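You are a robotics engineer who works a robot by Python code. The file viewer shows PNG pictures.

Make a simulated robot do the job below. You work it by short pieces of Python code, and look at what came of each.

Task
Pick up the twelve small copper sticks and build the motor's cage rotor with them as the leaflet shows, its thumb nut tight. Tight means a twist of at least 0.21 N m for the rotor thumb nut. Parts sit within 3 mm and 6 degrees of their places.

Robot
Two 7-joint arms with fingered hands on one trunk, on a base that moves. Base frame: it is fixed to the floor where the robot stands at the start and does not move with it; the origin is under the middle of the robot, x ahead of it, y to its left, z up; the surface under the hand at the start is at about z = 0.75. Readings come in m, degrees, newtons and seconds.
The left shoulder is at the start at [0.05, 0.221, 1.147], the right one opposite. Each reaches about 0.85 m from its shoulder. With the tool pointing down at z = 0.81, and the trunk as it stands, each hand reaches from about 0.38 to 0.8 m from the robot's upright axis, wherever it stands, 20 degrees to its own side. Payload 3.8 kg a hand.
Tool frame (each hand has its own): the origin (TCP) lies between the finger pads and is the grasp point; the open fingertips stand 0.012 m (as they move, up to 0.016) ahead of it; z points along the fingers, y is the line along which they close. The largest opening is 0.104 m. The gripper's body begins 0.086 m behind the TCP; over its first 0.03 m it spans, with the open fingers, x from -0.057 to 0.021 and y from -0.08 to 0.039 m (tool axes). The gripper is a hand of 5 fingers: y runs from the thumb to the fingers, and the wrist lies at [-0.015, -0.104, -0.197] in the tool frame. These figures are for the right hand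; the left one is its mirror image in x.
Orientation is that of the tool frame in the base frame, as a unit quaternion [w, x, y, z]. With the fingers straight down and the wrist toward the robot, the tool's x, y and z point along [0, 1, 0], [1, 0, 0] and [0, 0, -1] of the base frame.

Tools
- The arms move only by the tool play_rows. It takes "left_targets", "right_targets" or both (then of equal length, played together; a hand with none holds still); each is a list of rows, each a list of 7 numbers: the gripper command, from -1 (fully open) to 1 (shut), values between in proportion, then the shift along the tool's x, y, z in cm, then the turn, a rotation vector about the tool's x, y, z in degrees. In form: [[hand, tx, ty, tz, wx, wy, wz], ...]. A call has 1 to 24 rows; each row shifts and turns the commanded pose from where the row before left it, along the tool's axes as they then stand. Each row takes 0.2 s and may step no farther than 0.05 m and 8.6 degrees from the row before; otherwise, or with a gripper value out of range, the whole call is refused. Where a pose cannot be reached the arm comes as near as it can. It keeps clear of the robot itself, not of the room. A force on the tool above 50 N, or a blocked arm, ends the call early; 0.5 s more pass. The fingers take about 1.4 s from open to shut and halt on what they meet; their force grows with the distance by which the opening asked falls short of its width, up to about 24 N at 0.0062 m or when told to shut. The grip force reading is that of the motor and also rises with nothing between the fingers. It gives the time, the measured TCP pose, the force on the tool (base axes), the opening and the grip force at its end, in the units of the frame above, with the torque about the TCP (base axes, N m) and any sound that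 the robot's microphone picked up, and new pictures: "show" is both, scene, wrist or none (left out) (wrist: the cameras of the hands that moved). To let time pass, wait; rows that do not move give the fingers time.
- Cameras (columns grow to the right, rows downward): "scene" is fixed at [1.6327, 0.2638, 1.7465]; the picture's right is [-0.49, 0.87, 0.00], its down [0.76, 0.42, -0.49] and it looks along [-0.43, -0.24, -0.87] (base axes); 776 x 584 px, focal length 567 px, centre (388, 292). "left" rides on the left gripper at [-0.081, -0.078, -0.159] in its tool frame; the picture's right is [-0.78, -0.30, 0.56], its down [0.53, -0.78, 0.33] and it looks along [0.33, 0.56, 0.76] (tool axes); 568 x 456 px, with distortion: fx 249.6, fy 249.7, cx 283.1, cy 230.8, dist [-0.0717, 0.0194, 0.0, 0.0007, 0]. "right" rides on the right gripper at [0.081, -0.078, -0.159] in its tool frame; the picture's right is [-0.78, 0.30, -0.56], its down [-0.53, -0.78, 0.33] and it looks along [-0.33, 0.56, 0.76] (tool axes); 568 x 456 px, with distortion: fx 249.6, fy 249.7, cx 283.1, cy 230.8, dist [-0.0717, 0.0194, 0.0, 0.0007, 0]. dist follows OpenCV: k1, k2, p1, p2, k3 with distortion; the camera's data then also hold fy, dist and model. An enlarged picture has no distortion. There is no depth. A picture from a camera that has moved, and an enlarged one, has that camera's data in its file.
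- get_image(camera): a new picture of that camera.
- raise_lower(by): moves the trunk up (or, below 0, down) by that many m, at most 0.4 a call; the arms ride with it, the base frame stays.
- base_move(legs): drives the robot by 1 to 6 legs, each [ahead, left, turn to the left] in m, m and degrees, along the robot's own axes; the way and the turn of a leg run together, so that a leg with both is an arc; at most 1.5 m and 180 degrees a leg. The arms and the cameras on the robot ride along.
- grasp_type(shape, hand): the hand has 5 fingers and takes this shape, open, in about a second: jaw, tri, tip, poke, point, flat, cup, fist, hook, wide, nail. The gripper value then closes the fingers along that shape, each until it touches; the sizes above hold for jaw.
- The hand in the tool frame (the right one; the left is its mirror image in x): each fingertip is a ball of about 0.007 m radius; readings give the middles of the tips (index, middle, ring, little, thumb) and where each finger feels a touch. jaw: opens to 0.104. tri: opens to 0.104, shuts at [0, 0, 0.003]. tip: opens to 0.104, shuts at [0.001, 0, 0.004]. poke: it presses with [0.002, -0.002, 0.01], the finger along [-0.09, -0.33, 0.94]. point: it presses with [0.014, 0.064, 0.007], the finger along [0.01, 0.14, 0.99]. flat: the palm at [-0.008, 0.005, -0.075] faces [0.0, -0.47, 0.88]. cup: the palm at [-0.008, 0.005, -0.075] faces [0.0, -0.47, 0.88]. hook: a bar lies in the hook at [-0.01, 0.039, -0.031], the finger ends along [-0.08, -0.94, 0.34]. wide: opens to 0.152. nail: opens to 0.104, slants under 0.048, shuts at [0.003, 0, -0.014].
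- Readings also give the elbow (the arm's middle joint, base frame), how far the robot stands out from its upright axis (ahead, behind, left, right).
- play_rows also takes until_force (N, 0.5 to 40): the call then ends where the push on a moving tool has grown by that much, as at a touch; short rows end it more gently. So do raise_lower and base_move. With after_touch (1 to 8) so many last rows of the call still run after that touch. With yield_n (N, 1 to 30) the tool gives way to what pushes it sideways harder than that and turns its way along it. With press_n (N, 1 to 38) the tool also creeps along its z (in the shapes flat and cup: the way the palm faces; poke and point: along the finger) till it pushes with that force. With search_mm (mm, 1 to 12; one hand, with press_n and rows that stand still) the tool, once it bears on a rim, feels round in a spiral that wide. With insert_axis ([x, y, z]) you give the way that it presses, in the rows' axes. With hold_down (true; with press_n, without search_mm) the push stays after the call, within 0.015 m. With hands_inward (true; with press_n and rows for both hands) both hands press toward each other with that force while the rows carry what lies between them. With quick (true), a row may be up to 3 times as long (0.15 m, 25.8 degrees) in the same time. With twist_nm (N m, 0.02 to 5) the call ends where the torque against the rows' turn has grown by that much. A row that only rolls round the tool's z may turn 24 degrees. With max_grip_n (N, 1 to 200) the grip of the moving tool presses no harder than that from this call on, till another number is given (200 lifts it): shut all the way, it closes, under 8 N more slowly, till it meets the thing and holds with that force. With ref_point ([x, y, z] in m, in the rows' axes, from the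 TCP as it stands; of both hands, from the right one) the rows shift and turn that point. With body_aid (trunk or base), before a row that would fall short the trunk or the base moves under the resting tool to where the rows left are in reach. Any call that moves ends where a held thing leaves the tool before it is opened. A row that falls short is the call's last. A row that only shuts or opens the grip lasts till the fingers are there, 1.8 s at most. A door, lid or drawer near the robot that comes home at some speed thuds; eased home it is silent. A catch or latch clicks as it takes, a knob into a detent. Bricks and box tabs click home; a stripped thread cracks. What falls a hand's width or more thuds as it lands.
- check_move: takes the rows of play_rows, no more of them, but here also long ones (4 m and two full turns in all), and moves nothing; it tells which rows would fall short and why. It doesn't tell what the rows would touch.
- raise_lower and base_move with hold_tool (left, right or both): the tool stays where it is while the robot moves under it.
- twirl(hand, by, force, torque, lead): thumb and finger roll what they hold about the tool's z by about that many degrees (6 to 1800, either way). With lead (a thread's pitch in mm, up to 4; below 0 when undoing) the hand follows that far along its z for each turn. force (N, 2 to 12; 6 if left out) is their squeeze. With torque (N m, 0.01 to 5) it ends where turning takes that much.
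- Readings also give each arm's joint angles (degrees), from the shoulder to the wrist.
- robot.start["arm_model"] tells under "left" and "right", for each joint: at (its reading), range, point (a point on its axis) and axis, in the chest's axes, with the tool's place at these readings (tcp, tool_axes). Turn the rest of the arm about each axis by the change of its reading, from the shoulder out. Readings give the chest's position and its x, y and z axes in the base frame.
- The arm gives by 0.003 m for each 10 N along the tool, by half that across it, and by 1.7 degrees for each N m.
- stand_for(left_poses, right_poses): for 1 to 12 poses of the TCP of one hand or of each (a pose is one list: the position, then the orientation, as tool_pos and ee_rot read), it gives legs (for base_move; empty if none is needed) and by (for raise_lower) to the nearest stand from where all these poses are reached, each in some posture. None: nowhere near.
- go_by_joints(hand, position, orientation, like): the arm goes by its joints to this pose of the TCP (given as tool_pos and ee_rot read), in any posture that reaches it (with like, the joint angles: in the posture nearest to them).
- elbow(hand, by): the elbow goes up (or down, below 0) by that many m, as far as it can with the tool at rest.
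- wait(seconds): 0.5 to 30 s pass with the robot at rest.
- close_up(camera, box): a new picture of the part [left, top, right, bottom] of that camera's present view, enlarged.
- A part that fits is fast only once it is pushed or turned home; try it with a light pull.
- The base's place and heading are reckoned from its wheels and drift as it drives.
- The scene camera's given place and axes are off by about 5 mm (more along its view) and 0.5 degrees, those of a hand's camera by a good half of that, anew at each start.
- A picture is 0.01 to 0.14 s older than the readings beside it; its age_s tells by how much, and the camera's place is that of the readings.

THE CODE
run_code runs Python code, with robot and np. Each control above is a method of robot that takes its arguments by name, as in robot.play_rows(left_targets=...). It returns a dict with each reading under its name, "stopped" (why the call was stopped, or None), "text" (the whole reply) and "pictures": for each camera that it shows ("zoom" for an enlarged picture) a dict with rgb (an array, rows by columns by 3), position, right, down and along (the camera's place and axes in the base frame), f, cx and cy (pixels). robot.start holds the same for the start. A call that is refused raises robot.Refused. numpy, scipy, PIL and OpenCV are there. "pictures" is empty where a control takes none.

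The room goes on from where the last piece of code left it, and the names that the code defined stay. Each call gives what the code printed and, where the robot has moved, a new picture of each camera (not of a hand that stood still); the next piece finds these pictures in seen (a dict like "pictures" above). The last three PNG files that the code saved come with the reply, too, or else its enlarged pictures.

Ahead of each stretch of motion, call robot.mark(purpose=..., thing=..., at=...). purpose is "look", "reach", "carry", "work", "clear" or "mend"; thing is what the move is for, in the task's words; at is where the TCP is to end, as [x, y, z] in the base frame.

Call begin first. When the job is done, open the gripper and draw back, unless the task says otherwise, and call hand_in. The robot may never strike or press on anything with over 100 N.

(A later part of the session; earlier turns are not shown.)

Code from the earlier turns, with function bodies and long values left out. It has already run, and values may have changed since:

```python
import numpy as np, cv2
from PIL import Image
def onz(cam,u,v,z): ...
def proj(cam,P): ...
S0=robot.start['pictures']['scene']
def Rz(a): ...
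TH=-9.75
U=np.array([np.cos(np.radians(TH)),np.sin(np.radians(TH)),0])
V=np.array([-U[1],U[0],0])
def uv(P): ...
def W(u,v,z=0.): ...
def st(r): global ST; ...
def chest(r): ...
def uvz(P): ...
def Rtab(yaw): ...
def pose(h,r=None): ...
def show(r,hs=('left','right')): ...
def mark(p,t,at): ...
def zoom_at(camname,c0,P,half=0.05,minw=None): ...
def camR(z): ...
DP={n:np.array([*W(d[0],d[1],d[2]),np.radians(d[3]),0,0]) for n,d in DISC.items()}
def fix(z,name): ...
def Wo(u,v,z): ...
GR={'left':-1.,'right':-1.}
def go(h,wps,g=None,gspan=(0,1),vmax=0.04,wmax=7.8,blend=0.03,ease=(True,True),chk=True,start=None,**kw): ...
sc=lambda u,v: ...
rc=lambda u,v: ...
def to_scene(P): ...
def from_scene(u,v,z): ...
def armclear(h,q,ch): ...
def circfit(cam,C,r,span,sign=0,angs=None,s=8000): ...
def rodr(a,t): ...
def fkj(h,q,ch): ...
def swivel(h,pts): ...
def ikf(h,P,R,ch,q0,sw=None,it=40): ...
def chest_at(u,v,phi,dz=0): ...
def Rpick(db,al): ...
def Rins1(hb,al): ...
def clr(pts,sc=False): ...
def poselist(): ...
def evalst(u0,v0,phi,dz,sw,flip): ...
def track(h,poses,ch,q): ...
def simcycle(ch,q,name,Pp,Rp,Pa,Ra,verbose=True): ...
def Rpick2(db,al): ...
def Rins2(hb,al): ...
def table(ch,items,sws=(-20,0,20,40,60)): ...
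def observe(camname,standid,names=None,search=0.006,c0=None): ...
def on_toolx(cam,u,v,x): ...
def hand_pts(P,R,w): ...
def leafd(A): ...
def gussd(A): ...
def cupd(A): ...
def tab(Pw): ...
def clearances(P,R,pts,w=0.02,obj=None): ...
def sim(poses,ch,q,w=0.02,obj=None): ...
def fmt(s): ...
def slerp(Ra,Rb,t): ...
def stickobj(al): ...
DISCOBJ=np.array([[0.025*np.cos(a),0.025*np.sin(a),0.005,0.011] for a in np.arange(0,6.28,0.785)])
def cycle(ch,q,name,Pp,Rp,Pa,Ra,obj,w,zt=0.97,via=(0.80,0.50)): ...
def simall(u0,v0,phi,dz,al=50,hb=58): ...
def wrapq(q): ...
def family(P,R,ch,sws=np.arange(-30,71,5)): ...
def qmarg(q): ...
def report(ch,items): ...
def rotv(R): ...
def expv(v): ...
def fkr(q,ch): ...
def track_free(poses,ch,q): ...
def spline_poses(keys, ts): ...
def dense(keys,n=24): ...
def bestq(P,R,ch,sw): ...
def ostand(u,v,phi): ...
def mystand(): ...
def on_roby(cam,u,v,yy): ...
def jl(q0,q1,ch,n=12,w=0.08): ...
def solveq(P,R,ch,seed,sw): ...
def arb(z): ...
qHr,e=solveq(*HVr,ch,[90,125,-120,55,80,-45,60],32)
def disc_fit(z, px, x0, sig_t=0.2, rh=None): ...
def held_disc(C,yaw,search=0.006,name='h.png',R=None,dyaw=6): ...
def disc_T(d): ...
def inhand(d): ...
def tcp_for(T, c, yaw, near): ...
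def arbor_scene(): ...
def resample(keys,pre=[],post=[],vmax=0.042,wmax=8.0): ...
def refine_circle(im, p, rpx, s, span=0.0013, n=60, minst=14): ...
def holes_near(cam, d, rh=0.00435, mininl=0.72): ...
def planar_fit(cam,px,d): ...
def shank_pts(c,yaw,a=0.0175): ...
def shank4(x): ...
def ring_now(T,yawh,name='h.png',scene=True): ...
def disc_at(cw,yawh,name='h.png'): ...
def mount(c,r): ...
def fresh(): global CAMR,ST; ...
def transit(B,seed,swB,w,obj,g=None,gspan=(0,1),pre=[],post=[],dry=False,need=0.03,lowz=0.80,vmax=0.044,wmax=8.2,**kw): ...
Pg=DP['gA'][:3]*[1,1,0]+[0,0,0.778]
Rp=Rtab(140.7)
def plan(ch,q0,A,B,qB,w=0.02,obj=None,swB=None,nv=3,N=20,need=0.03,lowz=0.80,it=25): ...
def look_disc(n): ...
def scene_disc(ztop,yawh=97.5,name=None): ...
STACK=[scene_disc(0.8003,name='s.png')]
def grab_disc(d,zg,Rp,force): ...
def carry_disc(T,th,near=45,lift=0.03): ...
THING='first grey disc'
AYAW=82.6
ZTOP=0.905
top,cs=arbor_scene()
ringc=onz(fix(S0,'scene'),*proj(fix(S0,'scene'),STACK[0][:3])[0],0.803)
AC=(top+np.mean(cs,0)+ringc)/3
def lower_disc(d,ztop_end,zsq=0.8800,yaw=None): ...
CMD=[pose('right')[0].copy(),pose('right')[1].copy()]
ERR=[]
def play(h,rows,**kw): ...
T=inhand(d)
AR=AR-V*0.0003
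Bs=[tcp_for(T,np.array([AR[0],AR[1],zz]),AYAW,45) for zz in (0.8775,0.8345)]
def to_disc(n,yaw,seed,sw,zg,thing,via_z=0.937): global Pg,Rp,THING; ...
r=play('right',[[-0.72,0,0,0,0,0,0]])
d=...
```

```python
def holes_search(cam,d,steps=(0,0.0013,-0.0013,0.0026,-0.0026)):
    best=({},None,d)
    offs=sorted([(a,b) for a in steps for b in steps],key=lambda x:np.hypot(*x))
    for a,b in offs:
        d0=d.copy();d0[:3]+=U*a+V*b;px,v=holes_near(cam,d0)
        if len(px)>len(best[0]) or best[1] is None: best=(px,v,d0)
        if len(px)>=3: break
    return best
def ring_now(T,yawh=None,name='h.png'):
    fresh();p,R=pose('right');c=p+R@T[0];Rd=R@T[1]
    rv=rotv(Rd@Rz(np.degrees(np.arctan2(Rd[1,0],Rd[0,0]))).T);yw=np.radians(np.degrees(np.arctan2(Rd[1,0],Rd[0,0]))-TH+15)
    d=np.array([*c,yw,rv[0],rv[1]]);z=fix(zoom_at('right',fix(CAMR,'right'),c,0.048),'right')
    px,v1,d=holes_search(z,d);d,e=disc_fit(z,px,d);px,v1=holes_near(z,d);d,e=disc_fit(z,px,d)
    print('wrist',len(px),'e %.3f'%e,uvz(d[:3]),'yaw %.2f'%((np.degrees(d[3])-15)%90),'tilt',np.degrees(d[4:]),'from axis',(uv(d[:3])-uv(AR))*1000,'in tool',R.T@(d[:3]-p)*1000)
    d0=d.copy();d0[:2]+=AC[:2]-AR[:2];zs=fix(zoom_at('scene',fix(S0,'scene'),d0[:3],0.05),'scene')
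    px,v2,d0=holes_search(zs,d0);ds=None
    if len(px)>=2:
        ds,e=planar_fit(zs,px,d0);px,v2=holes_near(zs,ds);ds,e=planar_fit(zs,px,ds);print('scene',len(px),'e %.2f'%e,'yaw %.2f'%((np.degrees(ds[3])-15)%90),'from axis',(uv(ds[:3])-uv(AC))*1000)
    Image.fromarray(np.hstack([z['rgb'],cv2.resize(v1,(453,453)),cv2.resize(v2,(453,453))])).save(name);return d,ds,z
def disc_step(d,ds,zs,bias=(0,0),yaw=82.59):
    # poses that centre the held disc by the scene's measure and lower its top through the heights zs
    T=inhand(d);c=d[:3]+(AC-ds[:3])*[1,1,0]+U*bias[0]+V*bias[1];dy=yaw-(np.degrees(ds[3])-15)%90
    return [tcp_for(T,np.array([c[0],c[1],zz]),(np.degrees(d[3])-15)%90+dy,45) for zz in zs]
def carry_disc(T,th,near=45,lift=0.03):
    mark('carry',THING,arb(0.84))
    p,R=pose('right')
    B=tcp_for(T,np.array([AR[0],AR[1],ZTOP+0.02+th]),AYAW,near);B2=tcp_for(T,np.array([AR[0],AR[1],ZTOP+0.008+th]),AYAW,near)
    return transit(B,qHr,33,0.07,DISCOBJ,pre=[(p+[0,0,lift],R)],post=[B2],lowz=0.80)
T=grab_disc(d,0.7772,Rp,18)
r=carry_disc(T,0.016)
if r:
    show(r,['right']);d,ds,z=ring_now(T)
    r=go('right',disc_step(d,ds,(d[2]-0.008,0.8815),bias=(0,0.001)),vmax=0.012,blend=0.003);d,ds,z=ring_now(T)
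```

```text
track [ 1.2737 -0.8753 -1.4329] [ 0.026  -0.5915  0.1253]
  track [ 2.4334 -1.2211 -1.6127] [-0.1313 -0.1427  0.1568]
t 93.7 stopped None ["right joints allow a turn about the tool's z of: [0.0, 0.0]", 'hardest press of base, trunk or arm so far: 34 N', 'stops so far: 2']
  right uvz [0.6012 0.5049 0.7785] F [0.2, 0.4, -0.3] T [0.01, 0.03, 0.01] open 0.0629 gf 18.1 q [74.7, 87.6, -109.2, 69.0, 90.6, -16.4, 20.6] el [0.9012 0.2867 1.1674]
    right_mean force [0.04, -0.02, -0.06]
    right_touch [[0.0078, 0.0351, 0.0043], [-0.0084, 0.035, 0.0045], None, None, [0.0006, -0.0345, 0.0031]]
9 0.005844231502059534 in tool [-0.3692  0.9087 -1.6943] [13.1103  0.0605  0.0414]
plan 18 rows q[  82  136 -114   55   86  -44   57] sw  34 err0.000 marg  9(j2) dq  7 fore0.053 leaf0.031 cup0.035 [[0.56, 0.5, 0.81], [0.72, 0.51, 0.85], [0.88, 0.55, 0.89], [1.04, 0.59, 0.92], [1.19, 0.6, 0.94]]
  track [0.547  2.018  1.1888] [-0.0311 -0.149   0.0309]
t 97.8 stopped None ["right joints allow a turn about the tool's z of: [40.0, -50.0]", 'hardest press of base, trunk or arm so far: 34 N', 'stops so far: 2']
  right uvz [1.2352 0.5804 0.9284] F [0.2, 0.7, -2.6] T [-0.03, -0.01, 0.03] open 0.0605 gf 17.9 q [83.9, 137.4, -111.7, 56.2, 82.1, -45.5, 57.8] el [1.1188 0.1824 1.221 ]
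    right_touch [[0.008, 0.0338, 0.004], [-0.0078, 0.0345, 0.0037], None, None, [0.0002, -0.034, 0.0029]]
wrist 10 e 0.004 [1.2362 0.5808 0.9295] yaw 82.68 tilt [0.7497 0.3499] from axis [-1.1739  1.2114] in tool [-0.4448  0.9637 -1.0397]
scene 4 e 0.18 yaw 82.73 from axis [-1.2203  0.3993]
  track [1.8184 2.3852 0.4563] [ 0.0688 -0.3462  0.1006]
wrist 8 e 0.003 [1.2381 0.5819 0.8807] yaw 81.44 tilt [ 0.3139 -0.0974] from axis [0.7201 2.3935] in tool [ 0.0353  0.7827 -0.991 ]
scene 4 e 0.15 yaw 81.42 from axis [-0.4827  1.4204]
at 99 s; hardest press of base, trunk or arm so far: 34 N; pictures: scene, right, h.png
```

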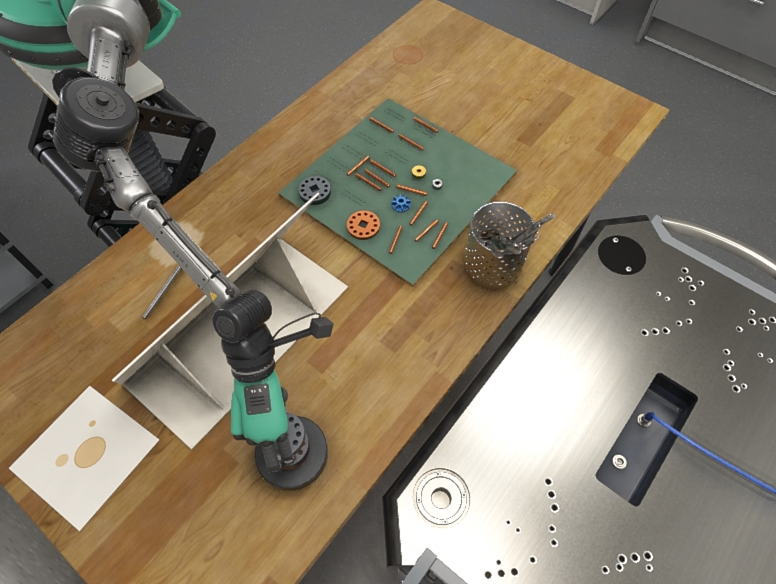

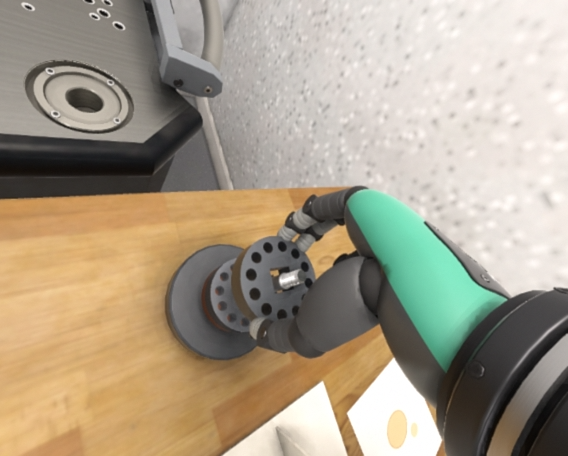

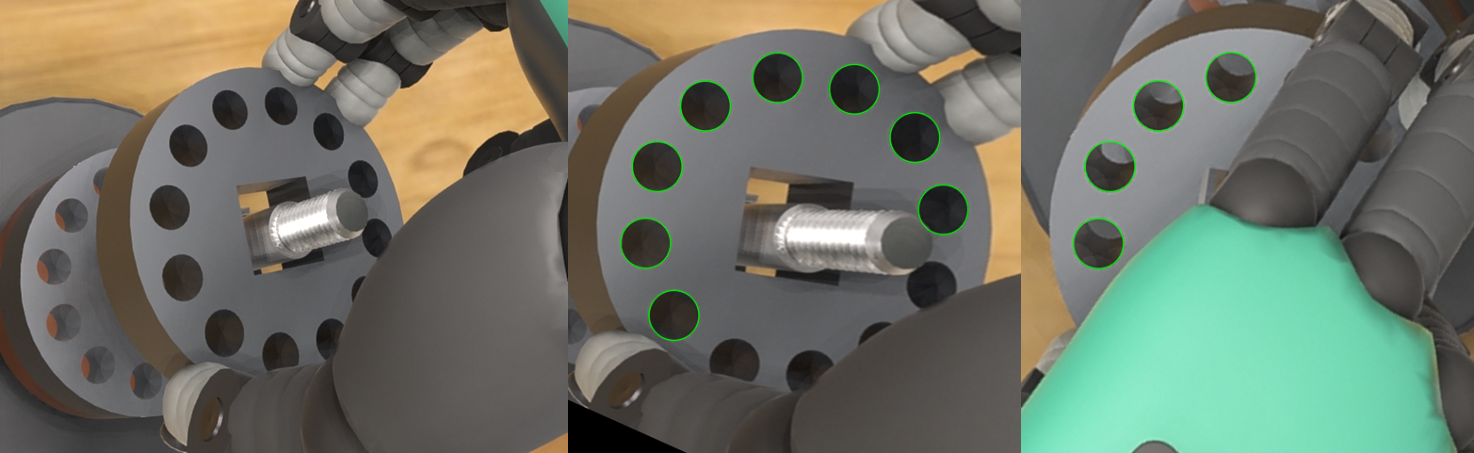

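```python
r=go('right',disc_step(d,ds,(0.8785,0.8335)),vmax=0.005,blend=0.001,until_force=4);show(r,['right'])
d,ds,z=ring_now(inhand(d) if False else T)
```

```text
track [0. 0. 0.] [0. 0. 0.]
t 100.9 stopped stopped in row 5 (right hand): the force on the tool changed by as much as was asked; the commanded pose now lies on the row's line, as far along as the tool got ["right joints allow a turn about the tool's z of: [40.0, -40.0]", 'hardest press of base, trunk or arm so far: 34 N', 'stops so far: 2', "stopped in row 5 (right hand): the force on the tool changed by as much as was asked; the commanded pose now lies on the row's line, as far along as the tool got"]
  right uvz [1.2377 0.5778 0.8709] F [0.1, -0.6, -3.8] T [-0.03, 0.01, 0.0] open 0.0605 gf 17.8 q [92.9, 133.6, -120.2, 49.6, 80.4, -42.0, 56.2] el [1.1086 0.1909 1.1857]
    right_touch [[0.0081, 0.0341, 0.0039], [-0.0086, 0.0357, 0.0037], None, None, [-0.0008, -0.0338, 0.003]]
wrist 7 e 0.002 [1.2385 0.5781 0.8719] yaw 83.23 tilt [-0.1934  0.4116] from axis [ 1.1389 -1.4786] in tool [-0.465   0.7707 -0.9289]
scene 4 e 0.16 yaw 83.13 from axis [ 0.0178 -0.5652]
at 101 s; hardest press of base, trunk or arm so far: 34 N; pictures: scene, right, h.png
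```

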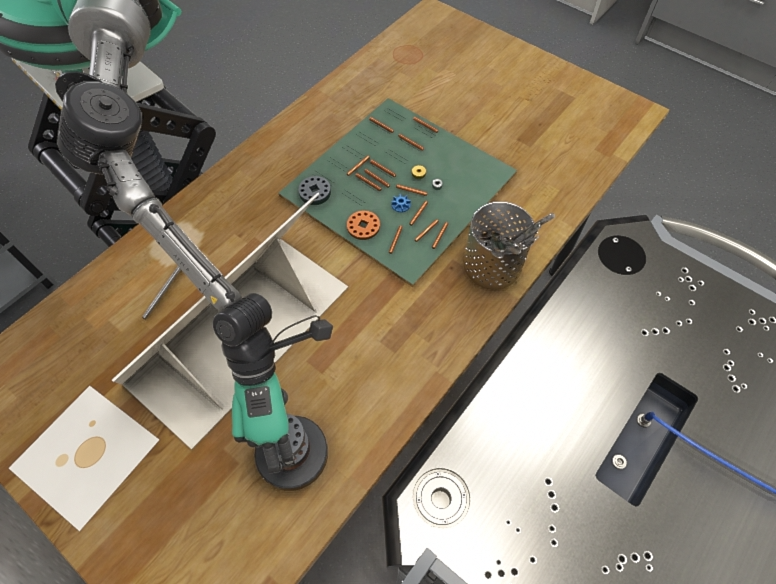

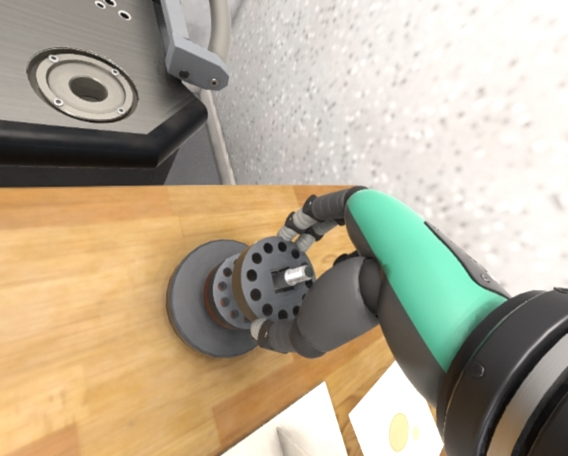

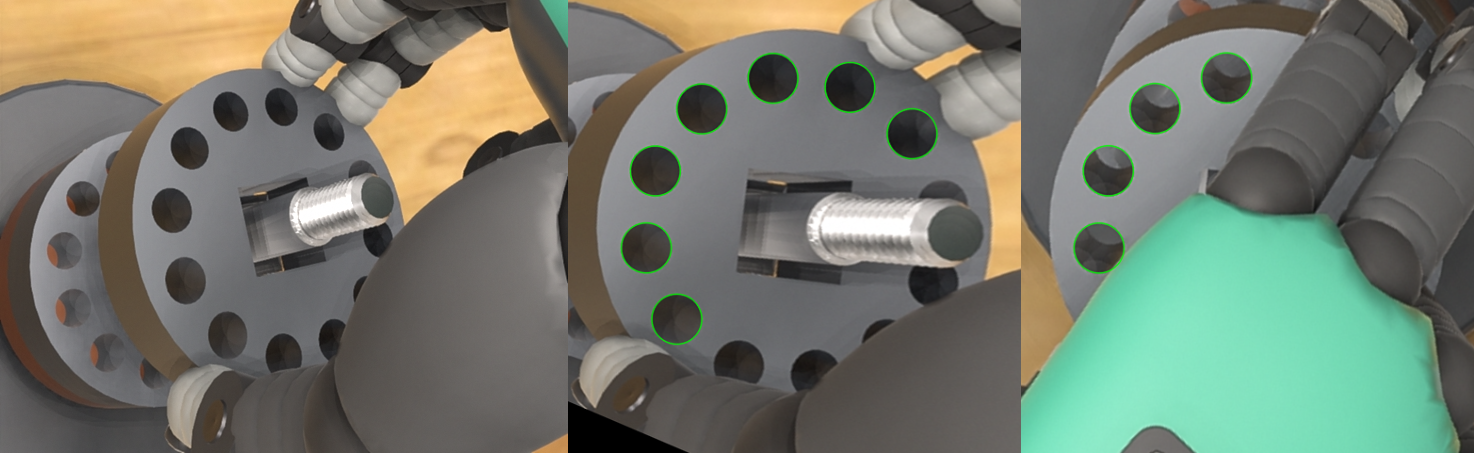

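```python
r=go('right',disc_step(d,ds,(0.8335,),bias=(0,0.0002)),vmax=0.005,blend=0.001,until_force=5);show(r,['right'])
d,ds,z=ring_now(T)
```

```text
track [0. 0. 0.] [0. 0. 0.]
t 103.9 stopped stopped in row 10 (right hand): the force on the tool changed by as much as was asked; the commanded pose now lies on the row's line, as far along as the tool got ["right joints allow a turn about the tool's z of: [30.0, -20.0]", 'hardest press of base, trunk or arm so far: 34 N', 'stops so far: 2', "stopped in row 10 (right hand): the force on the tool changed by as much as was asked; the commanded pose now lies on the row's line, as far along as the tool got"]
  right uvz [1.2368 0.5786 0.8421] F [-1.7, -4.0, 12.6] T [0.1, -0.1, -0.02] open 0.0384 gf 18.2 q [99.2, 131.5, -126.2, 45.4, 77.7, -39.2, 58.3] el [1.0996 0.2009 1.1643]
    right_touch [None, None, None, None, [0.0001, -0.011, 0.0012]]
wrist 1 e 0.000 [1.24   0.581  0.8445] yaw 83.00 tilt [ 0. -0.] from axis [2.6468 1.4142] in tool [-0.6928  3.977  -2.2847]
scene 4 e 0.33 yaw 83.55 from axis [1.1854 2.7544]
at 104 s; hardest press of base, trunk or arm so far: 34 N; pictures: scene, right, left, h.png
```

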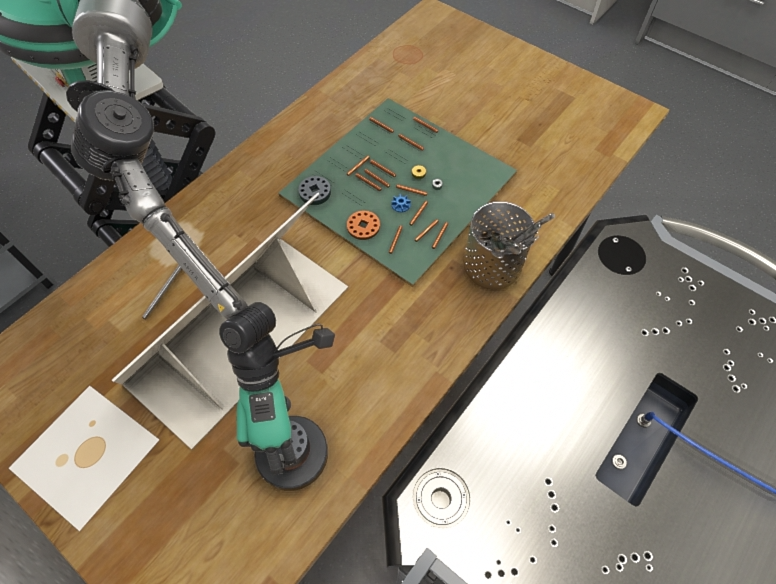

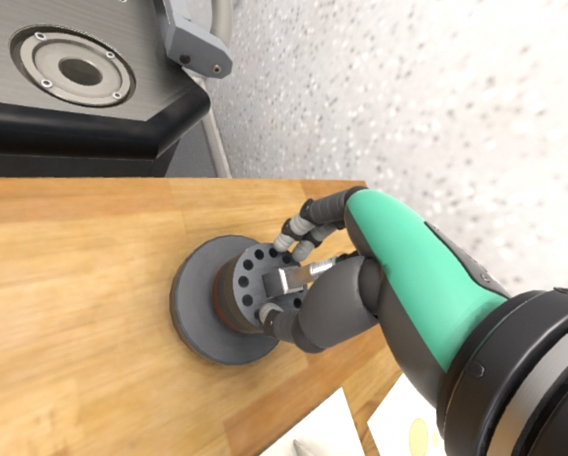

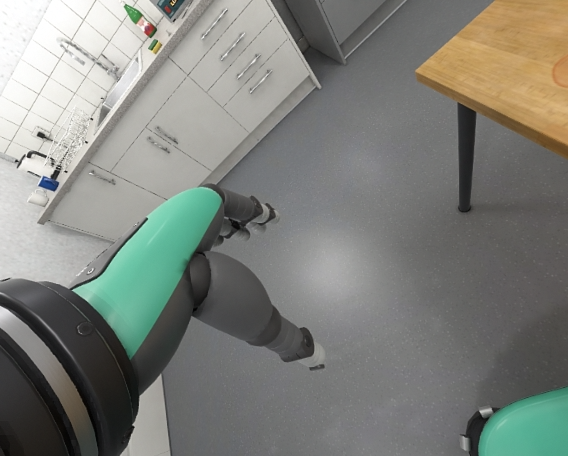

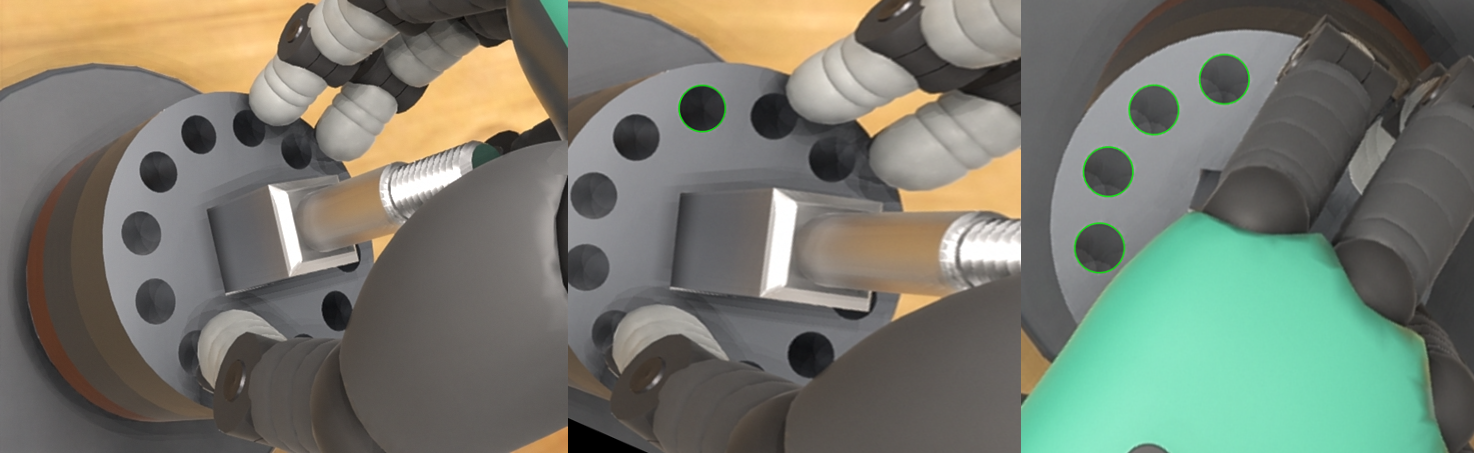

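```python
print(ST['chest position'])
mark('clear','second grey disc',arb(0.937))
r=play('right',[[0.3,0,0,-0.6,0,0,0],[-0.2,0,0,-0.6,0,0,0]]);show(r,['right'])
d0=np.array([AC[0],AC[1],0.835,np.radians(97.6),0,0]);zs=fix(zoom_at('scene',fix(S0,'scene'),d0[:3],0.05),'scene');px,v=holes_near(zs,d0);dd_,e=planar_fit(zs,px,d0)
print(len(px),(uv(dd_[:3])-uv(AC))*1000,np.degrees(dd_[3])-15)
print('gC square yaw',np.degrees(DP['gC'][3])-15)
ch=chest(ST)
for yaw in (70,90,110,120,130):
    P=DP['gC'][:3]*[1,1,0]+[0,0,0.777];report(ch,[('gC%d'%yaw,P,Rtab(yaw)),('gCup%d'%yaw,P+[0,0,0.05],Rtab(yaw))])
```

```text
[1.0678, -0.7764, 1.1957]
  track [-0.1994  1.2907 -9.3388] [-0.5026  0.2638  0.1803]
t 105.6 stopped None ["right joints allow a turn about the tool's z of: [30.0, -30.0]", 'hardest press of base, trunk or arm so far: 34 N', 'stops so far: 2']
  right uvz [1.2364 0.5799 0.8448] F [-1.4, 0.8, -0.6] T [0.03, -0.02, 0.01] open 0.0596 gf 0.0 q [98.1, 131.9, -125.0, 46.3, 78.0, -39.9, 57.8] el [1.1013 0.2006 1.1669]
4 [-0.0777 -0.1491] 83.53108475664759
gC square yaw -24.331036330152994
gC70     sw  20.. 35 [  92  101 -138  135   30  -89  154] [  2  99 -54 135  37 -81 165] fore 0.142..0.168 d 0.293
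gCup70   none
gC90     sw  25.. 55 [  83  107 -135  139   15  -80  140] [158  70 140 139  22 -71 166] fore 0.157..0.199 d 0.277
gCup90   none
gC110    none
gCup110  none
gC120    none
gCup120  none
gC130    sw  25.. 70 [  90  131 -142  138   -4  -46   95] [  6 112 -77 138 -17 -53 147] fore 0.172..0.172 d 0.280
gCup130  none
at 106 s; hardest press of base, trunk or arm so far: 34 N; pictures: scene, right, 282_zoom.png
```

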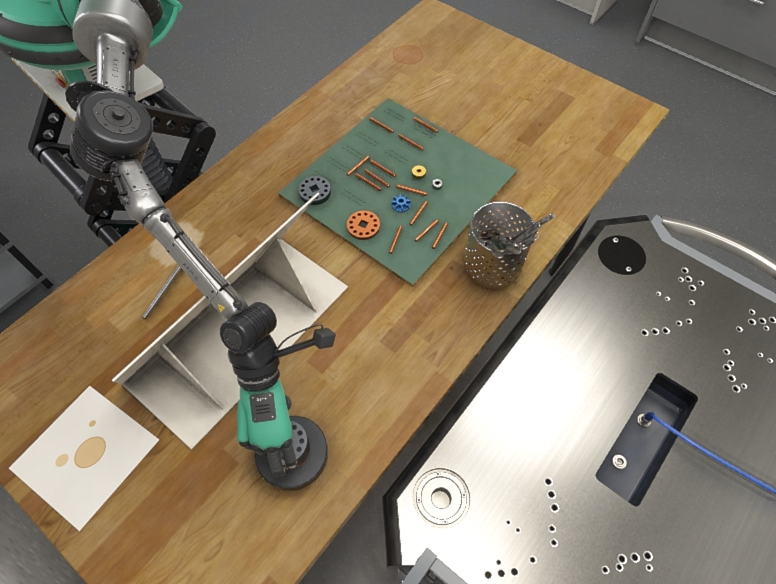

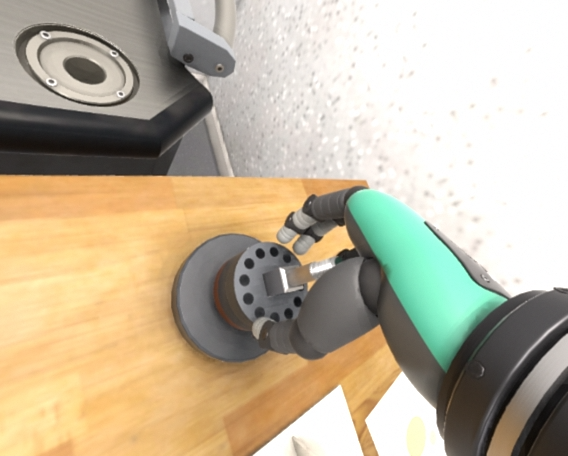

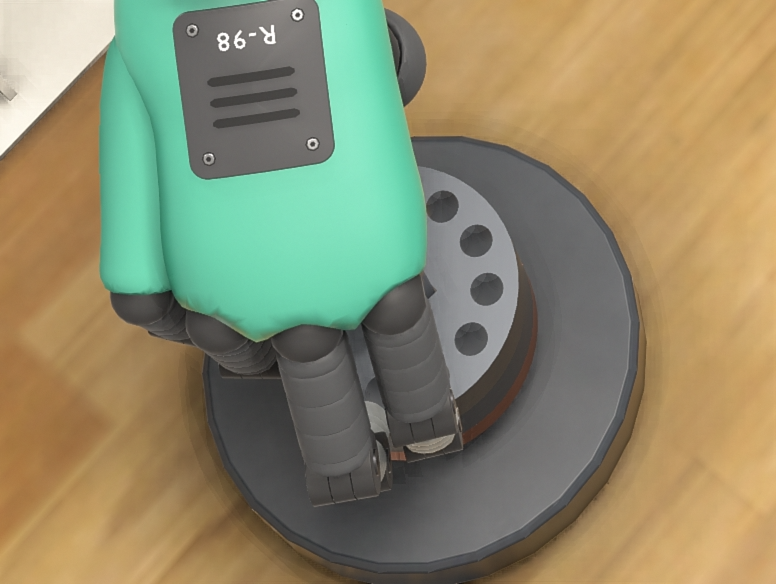

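```python
p,R=pose('right');THING='third grey disc'
Pg=DP['gC'][:3]*[1,1,0]+[0,0,0.776]
for yaw in (135,145):
    Rp=Rtab(yaw)
    r=transit((Pg+V*0.04-U*0.02+[0,0,0.04],Rp),[85,115,-125,130,5,-55,95],35,0.09,None,g=-0.78,pre=[(np.array([p[0],p[1],0.937]),R)],post=[(Pg+V*0.005+[0,0,0.025],Rp),(Pg+[0,0,0.02],Rp)],lowz=0.80,dry=True)
```

```text
plan 20 rows q[  76  128 -130  140   -5  -41  101] sw  35 err0.000 marg  4(j4) dq  9 fore0.053 leaf0.030 cup0.098 [[1.19, 0.6, 0.94], [1.05, 0.59, 0.95], [0.9, 0.54, 0.95], [0.78, 0.44, 0.9], [0.73, 0.28, 0.82]]
not run
plan 20 rows q[  81  134 -132  138    0  -31   83] sw  31 err0.000 marg  6(j4) dq  9 fore0.053 leaf0.029 cup0.098 [[1.19, 0.6, 0.94], [1.05, 0.59, 0.95], [0.91, 0.55, 0.96], [0.8, 0.45, 0.91], [0.73, 0.28, 0.82]]
not run
at 106 s; hardest press of base, trunk or arm so far: 34 N; pictures: none, as the robot has not moved
```

```python
Rp=Rtab(138);mark('reach',THING,Pg)
r=transit((Pg+V*0.04-U*0.02+[0,0,0.042],Rp),[85,115,-125,130,5,-55,95],33,0.09,None,g=-0.78,gspan=(0,0.3),pre=[(np.array([p[0],p[1],0.937]),R)],post=[(Pg+V*0.005+[0,0,0.027],Rp),(Pg+[0,0,0.021],Rp)],lowz=0.80)
if r:
    show(r,['right']);d=look_disc('gC');STACK.append(scene_disc(0.835,98.5,name='s.png'))
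```

```text
plan 20 rows q[  79  131 -132  140   -3  -38   93] sw  32 err0.000 marg  4(j4) dq  9 fore0.053 leaf0.030 cup0.097 [[1.19, 0.6, 0.94], [1.05, 0.59, 0.95], [0.9, 0.54, 0.96], [0.79, 0.44, 0.9], [0.73, 0.28, 0.82]]
  track [ 0.0062  0.2355 -6.3709] [-0.6331  0.3438 -0.1867]
t 110.7 stopped None ["right joints allow a turn about the tool's z of: [100.0, -310.0]", 'hardest press of base, trunk or arm so far: 34 N', 'stops so far: 2']
  right uvz [0.7777 0.2357 0.7953] F [0.3, 0.4, -0.1] T [-0.01, 0.0, -0.01] open 0.0916 gf 0.0 q [79.1, 130.9, -131.8, 139.2, -3.2, -37.5, 94.3] el [1.1004 0.1999 1.2252]
12 disc off its map place [-0.8176  0.699   0.5176] -9.169383292558246
scene disc 11 e 0.10 yaw 83.54 from axis [-0.0494 -0.1626] free z 0.8363
at 111 s; hardest press of base, trunk or arm so far: 34 N; pictures: scene, right, h.png, s.png
```

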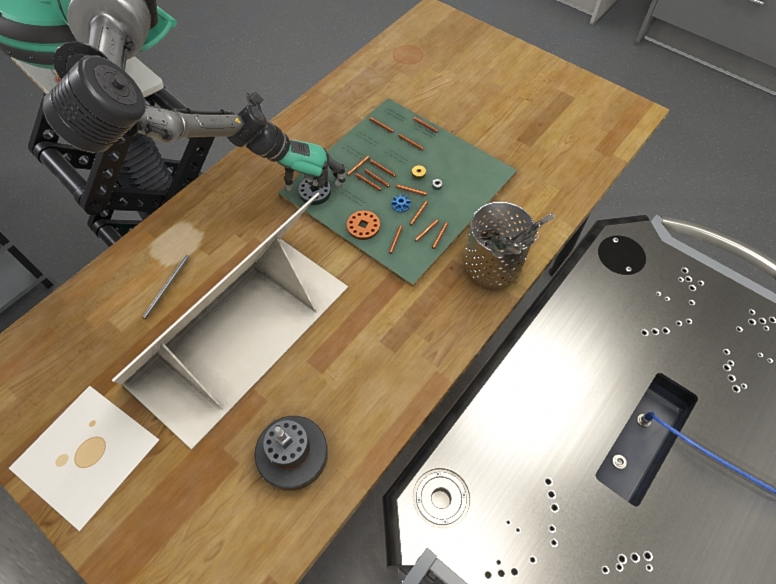

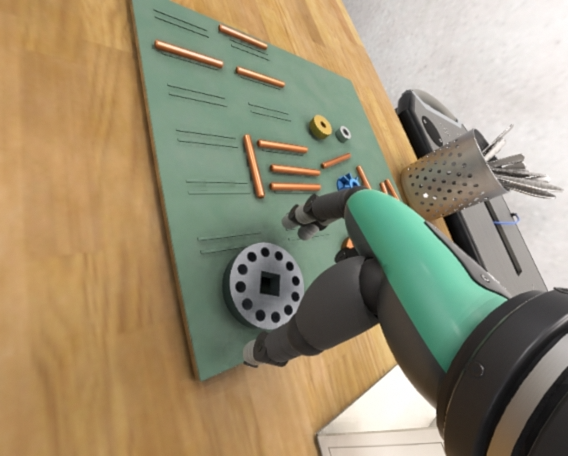

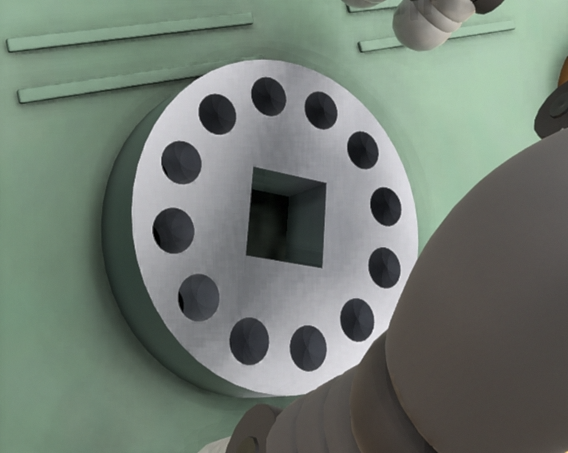

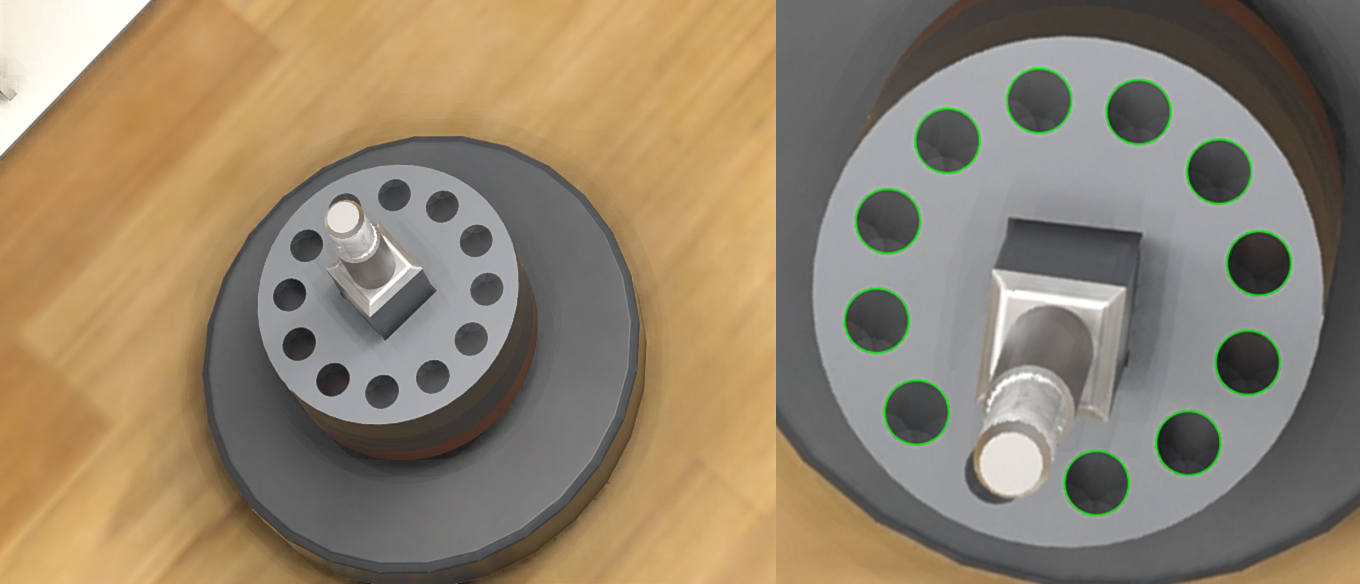

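```python
T=grab_disc(d,0.7755,Rp,16)
mark('carry',THING,arb(0.85));p,R=pose('right');th=0.016;NEAR=65
B=tcp_for(T,np.array([AR[0],AR[1],ZTOP+0.02+th]),83,NEAR);B2=tcp_for(T,np.array([AR[0],AR[1],ZTOP+0.008+th]),83,NEAR)
r=transit(B,qHr,36,0.07,DISCOBJ,pre=[(p+[0,0,0.016],R),(p+V*0.035-U*0.015+[0,0,0.038],R)],post=[B2],lowz=0.795)
def disc_step(d,ds,zs,bias=(0,0),yaw=82.59):
    T=inhand(d);c=d[:3]+(AC-ds[:3])*[1,1,0]+U*bias[0]+V*bias[1];dy=yaw-(np.degrees(ds[3])-15)%90
    return [tcp_for(T,np.array([c[0],c[1],zz]),(np.degrees(d[3])-15)%90+dy,NEAR) for zz in zs]
if r:
    show(r,['right']);d,ds,z=ring_now(T)
    print(fmt(sim(disc_step(d,ds,(0.9,0.87,0.851),yaw=83),chest(ST),ST['right_joint angles'],0.07)))
```

```text
track [-0.5189  0.5879 -5.4779] [-0.7354  0.4016 -0.1242]
  track [-0.8024  0.8702 -5.9537] [-0.7226  0.4033 -0.1616]
t 113.4 stopped None ["right joints allow a turn about the tool's z of: [90.0, -310.0]", 'hardest press of base, trunk or arm so far: 34 N', 'stops so far: 2']
  right uvz [0.7772 0.2359 0.7759] F [-0.7, 1.0, -0.4] T [-0.01, 0.01, 0.0] open 0.0655 gf 14.7 q [82.5, 128.6, -136.6, 136.3, -6.8, -37.5, 96.3] el [1.093  0.2056 1.2104]
    right_mean force [-0.07, 0.16, -0.02]
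    right_touch [[0.0079, 0.0327, 0.0046], [-0.0078, 0.0324, 0.004], None, None, [-0.0003, -0.0358, 0.0029]]
10 0.0053279351289883545 in tool [ 0.7759 -0.5462 -3.2581] [-9.2709 -0.0165  0.0617]
plan 19 rows q[ -13   94 -139   53  100   45  133] sw 158 err0.000 marg  6(j4) dq 13 fore0.087 leaf0.029 cup0.097 [[0.73, 0.28, 0.81], [0.8, 0.46, 0.92], [0.93, 0.52, 0.92], [1.08, 0.56, 0.94], [1.19, 0.6, 0.94]]
  track [ 1.0168  0.8278 -9.4469] [-0.1038  0.115  -0.1477]
t 118.6 stopped None ["right joints allow a turn about the tool's z of: [20.0, -30.0]", 'hardest press of base, trunk or arm so far: 34 N', 'stops so far: 2']
  right uvz [1.2384 0.5789 0.9291] F [0.1, -0.8, -3.7] T [0.04, 0.02, 0.03] open 0.0611 gf 16.4 q [-10.1, 95.6, -140.3, 54.9, 99.7, 44.7, 131.7] el [0.9533 0.2809 1.2088]
    right_touch [[0.0084, 0.0336, 0.0042], [-0.0087, 0.0334, 0.0043], None, None, [-0.0016, -0.035, 0.0031]]
wrist 10 e 0.006 [1.2383 0.579  0.9282] yaw 87.06 tilt [1.7749 2.228 ] from axis [ 0.8754 -0.518 ] in tool [0.2108 0.0503 0.9252]
scene 2 e 0.08 yaw 86.87 from axis [ 0.7051 -0.5133]
q[  -9   88 -135   48   94   33  138] sw 153 err0.000 marg 12(j3) dq 10 fore0.045 leaf0.045 cup0.317
at 119 s; hardest press of base, trunk or arm so far: 34 N; pictures: scene, right, h.png
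```

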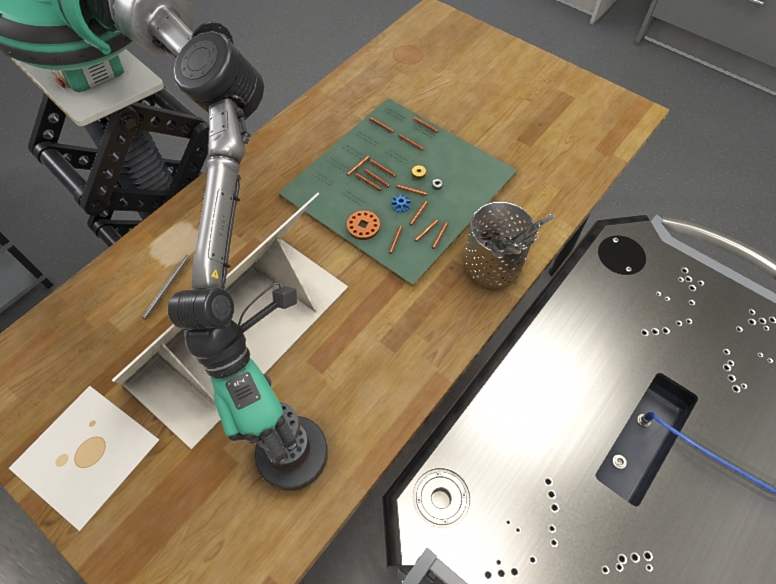

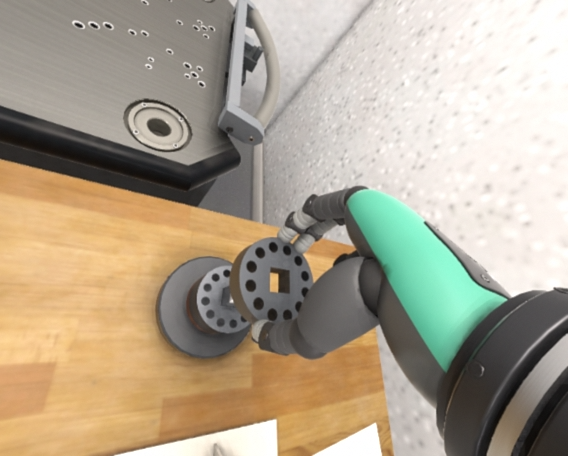

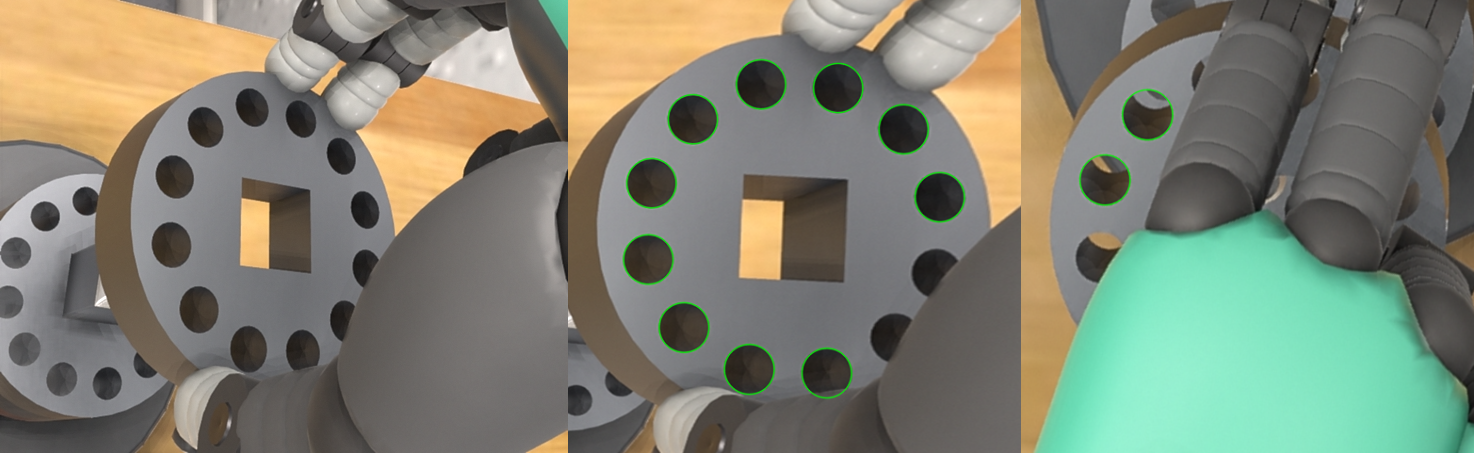

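```python
T=inhand(d)
r=go('right',disc_step(d,ds,(d[2]-0.006,0.8815),yaw=83),vmax=0.012,blend=0.003);show(r,['right']);d,ds,z=ring_now(T)
```

```text
track [-1.3163  0.6451 -8.5048] [-0.3078  0.4046  0.2592]
t 120.0 stopped None ["right joints allow a turn about the tool's z of: [10.0, -30.0]", 'hardest press of base, trunk or arm so far: 34 N', 'stops so far: 2']
  right uvz [1.2354 0.5793 0.8834] F [-0.2, 0.0, -2.5] T [-0.02, -0.05, -0.01] open 0.0611 gf 15.7 q [-11.8, 92.9, -132.8, 51.9, 91.9, 36.1, 137.8] el [0.955  0.2799 1.1888]
    right_touch [[0.0078, 0.0339, 0.0039], [-0.0077, 0.0345, 0.0038], None, None, [-0.0008, -0.0349, 0.0024]]
wrist 10 e 0.006 [1.2353 0.5795 0.8824] yaw 83.38 tilt [-0.1407  0.3446] from axis [-2.1115 -0.0731] in tool [0.2427 0.0598 1.0083]
scene 2 e 0.05 yaw 83.18 from axis [-1.3104  0.1482]
at 120 s; hardest press of base, trunk or arm so far: 34 N; pictures: scene, right, h.png
```

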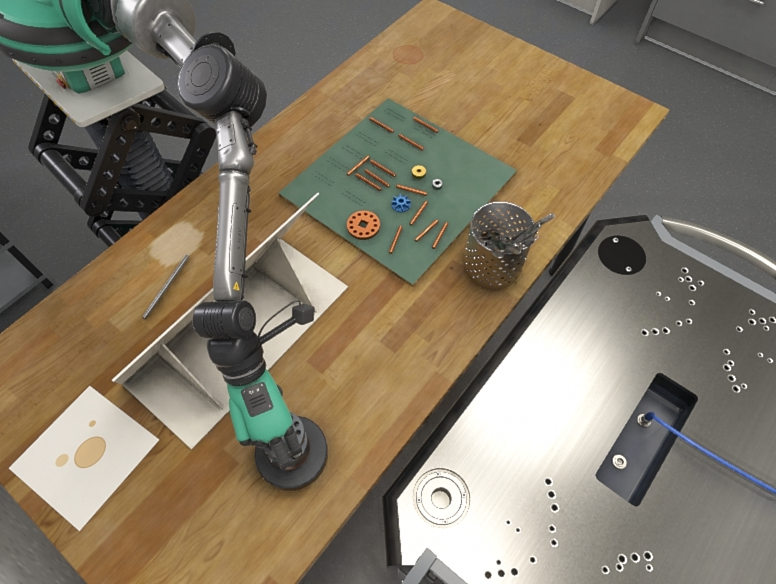

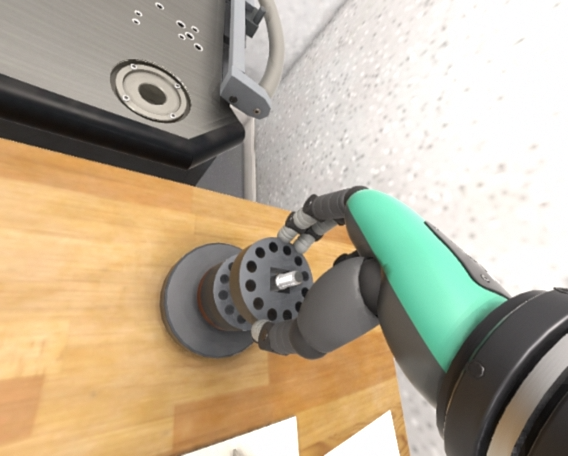

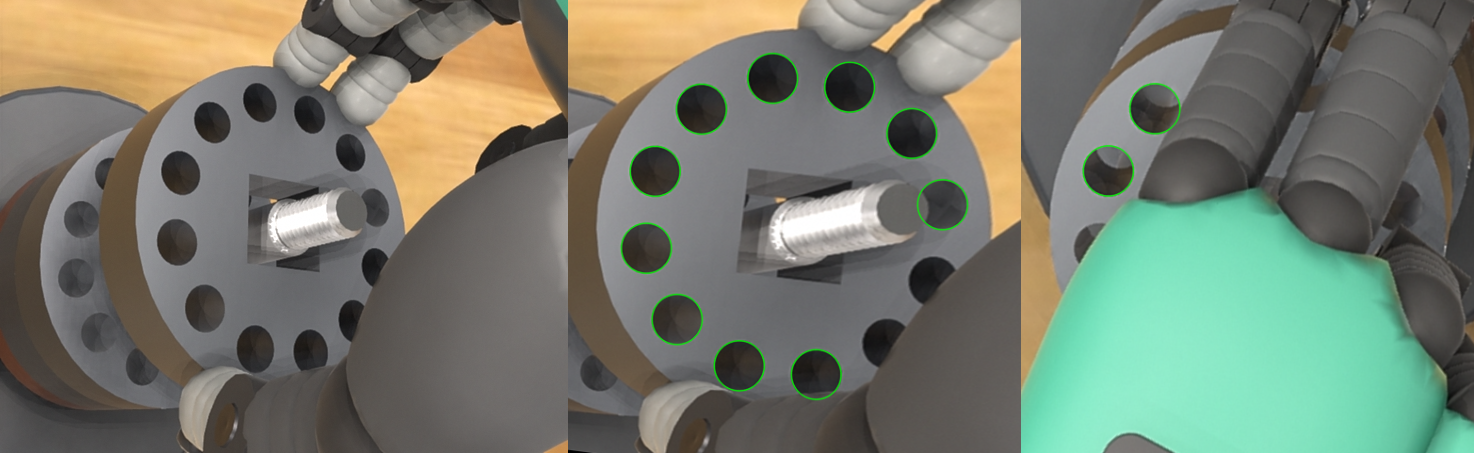

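```python
T=inhand(d)
r=go('right',disc_step(d,ds,(0.8795,0.8495),yaw=83),vmax=0.005,blend=0.001,until_force=5);show(r,['right'])
d,ds,z=ring_now(T)
```

```text
track [0. 0. 0.] [0. 0. 0.]
t 121.5 stopped stopped in row 5 (right hand): the force on the tool changed by as much as was asked; the commanded pose now lies on the row's line, as far along as the tool got ["right joints allow a turn about the tool's z of: [10.0, -30.0]", 'hardest press of base, trunk or arm so far: 34 N', 'stops so far: 2', "stopped in row 5 (right hand): the force on the tool changed by as much as was asked; the commanded pose now lies on the row's line, as far along as the tool got"]
  right uvz [1.2379 0.5773 0.8733] F [-4.0, -3.2, -1.3] T [0.02, 0.01, -0.03] open 0.0272 gf 16.0 q [-11.8, 91.8, -132.4, 51.4, 92.5, 34.8, 137.8] el [0.9587 0.2772 1.1857]
    right_touch [None, None, None, None, [0.0004, -0.005, 0.0001]]
Traceback (most recent call last):
  File "code72", line 4, in <module>
    d,ds,z=ring_now(T)
           ~~~~~~~~^^^
  File "code64", line 14, in ring_now
    px,v1,d=holes_search(z,d);d,e=disc_fit(z,px,d);px,v1=holes_near(z,d);d,e=disc_fit(z,px,d)
                                  ~~~~~~~~^^^^^^^^
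  File "code47", line 5, in disc_fit
    s=least_squares(lambda d:np.concatenate([((proj(z,holepts(d,js,rh or 0.0265))-Q)*k/0.00003).ravel(),d[4:]/sig_t]),x0,x_scale=0.001)
  File "code47", line 5, in <lambda>
    s=least_squares(lambda d:np.concatenate([((proj(z,holepts(d,js,rh or 0.0265))-Q)*k/0.00003).ravel(),d[4:]/sig_t]),x0,x_scale=0.001)
                                               ~~~~~~~~~~~~~~~~~~~~~~~~~~~~~~~~~~^~
ValueError: operands could not be broadcast together with shapes (0,2) (0,)
at 122 s; hardest press of base, trunk or arm so far: 34 N; pictures: scene, right, 314_zoom.png
```

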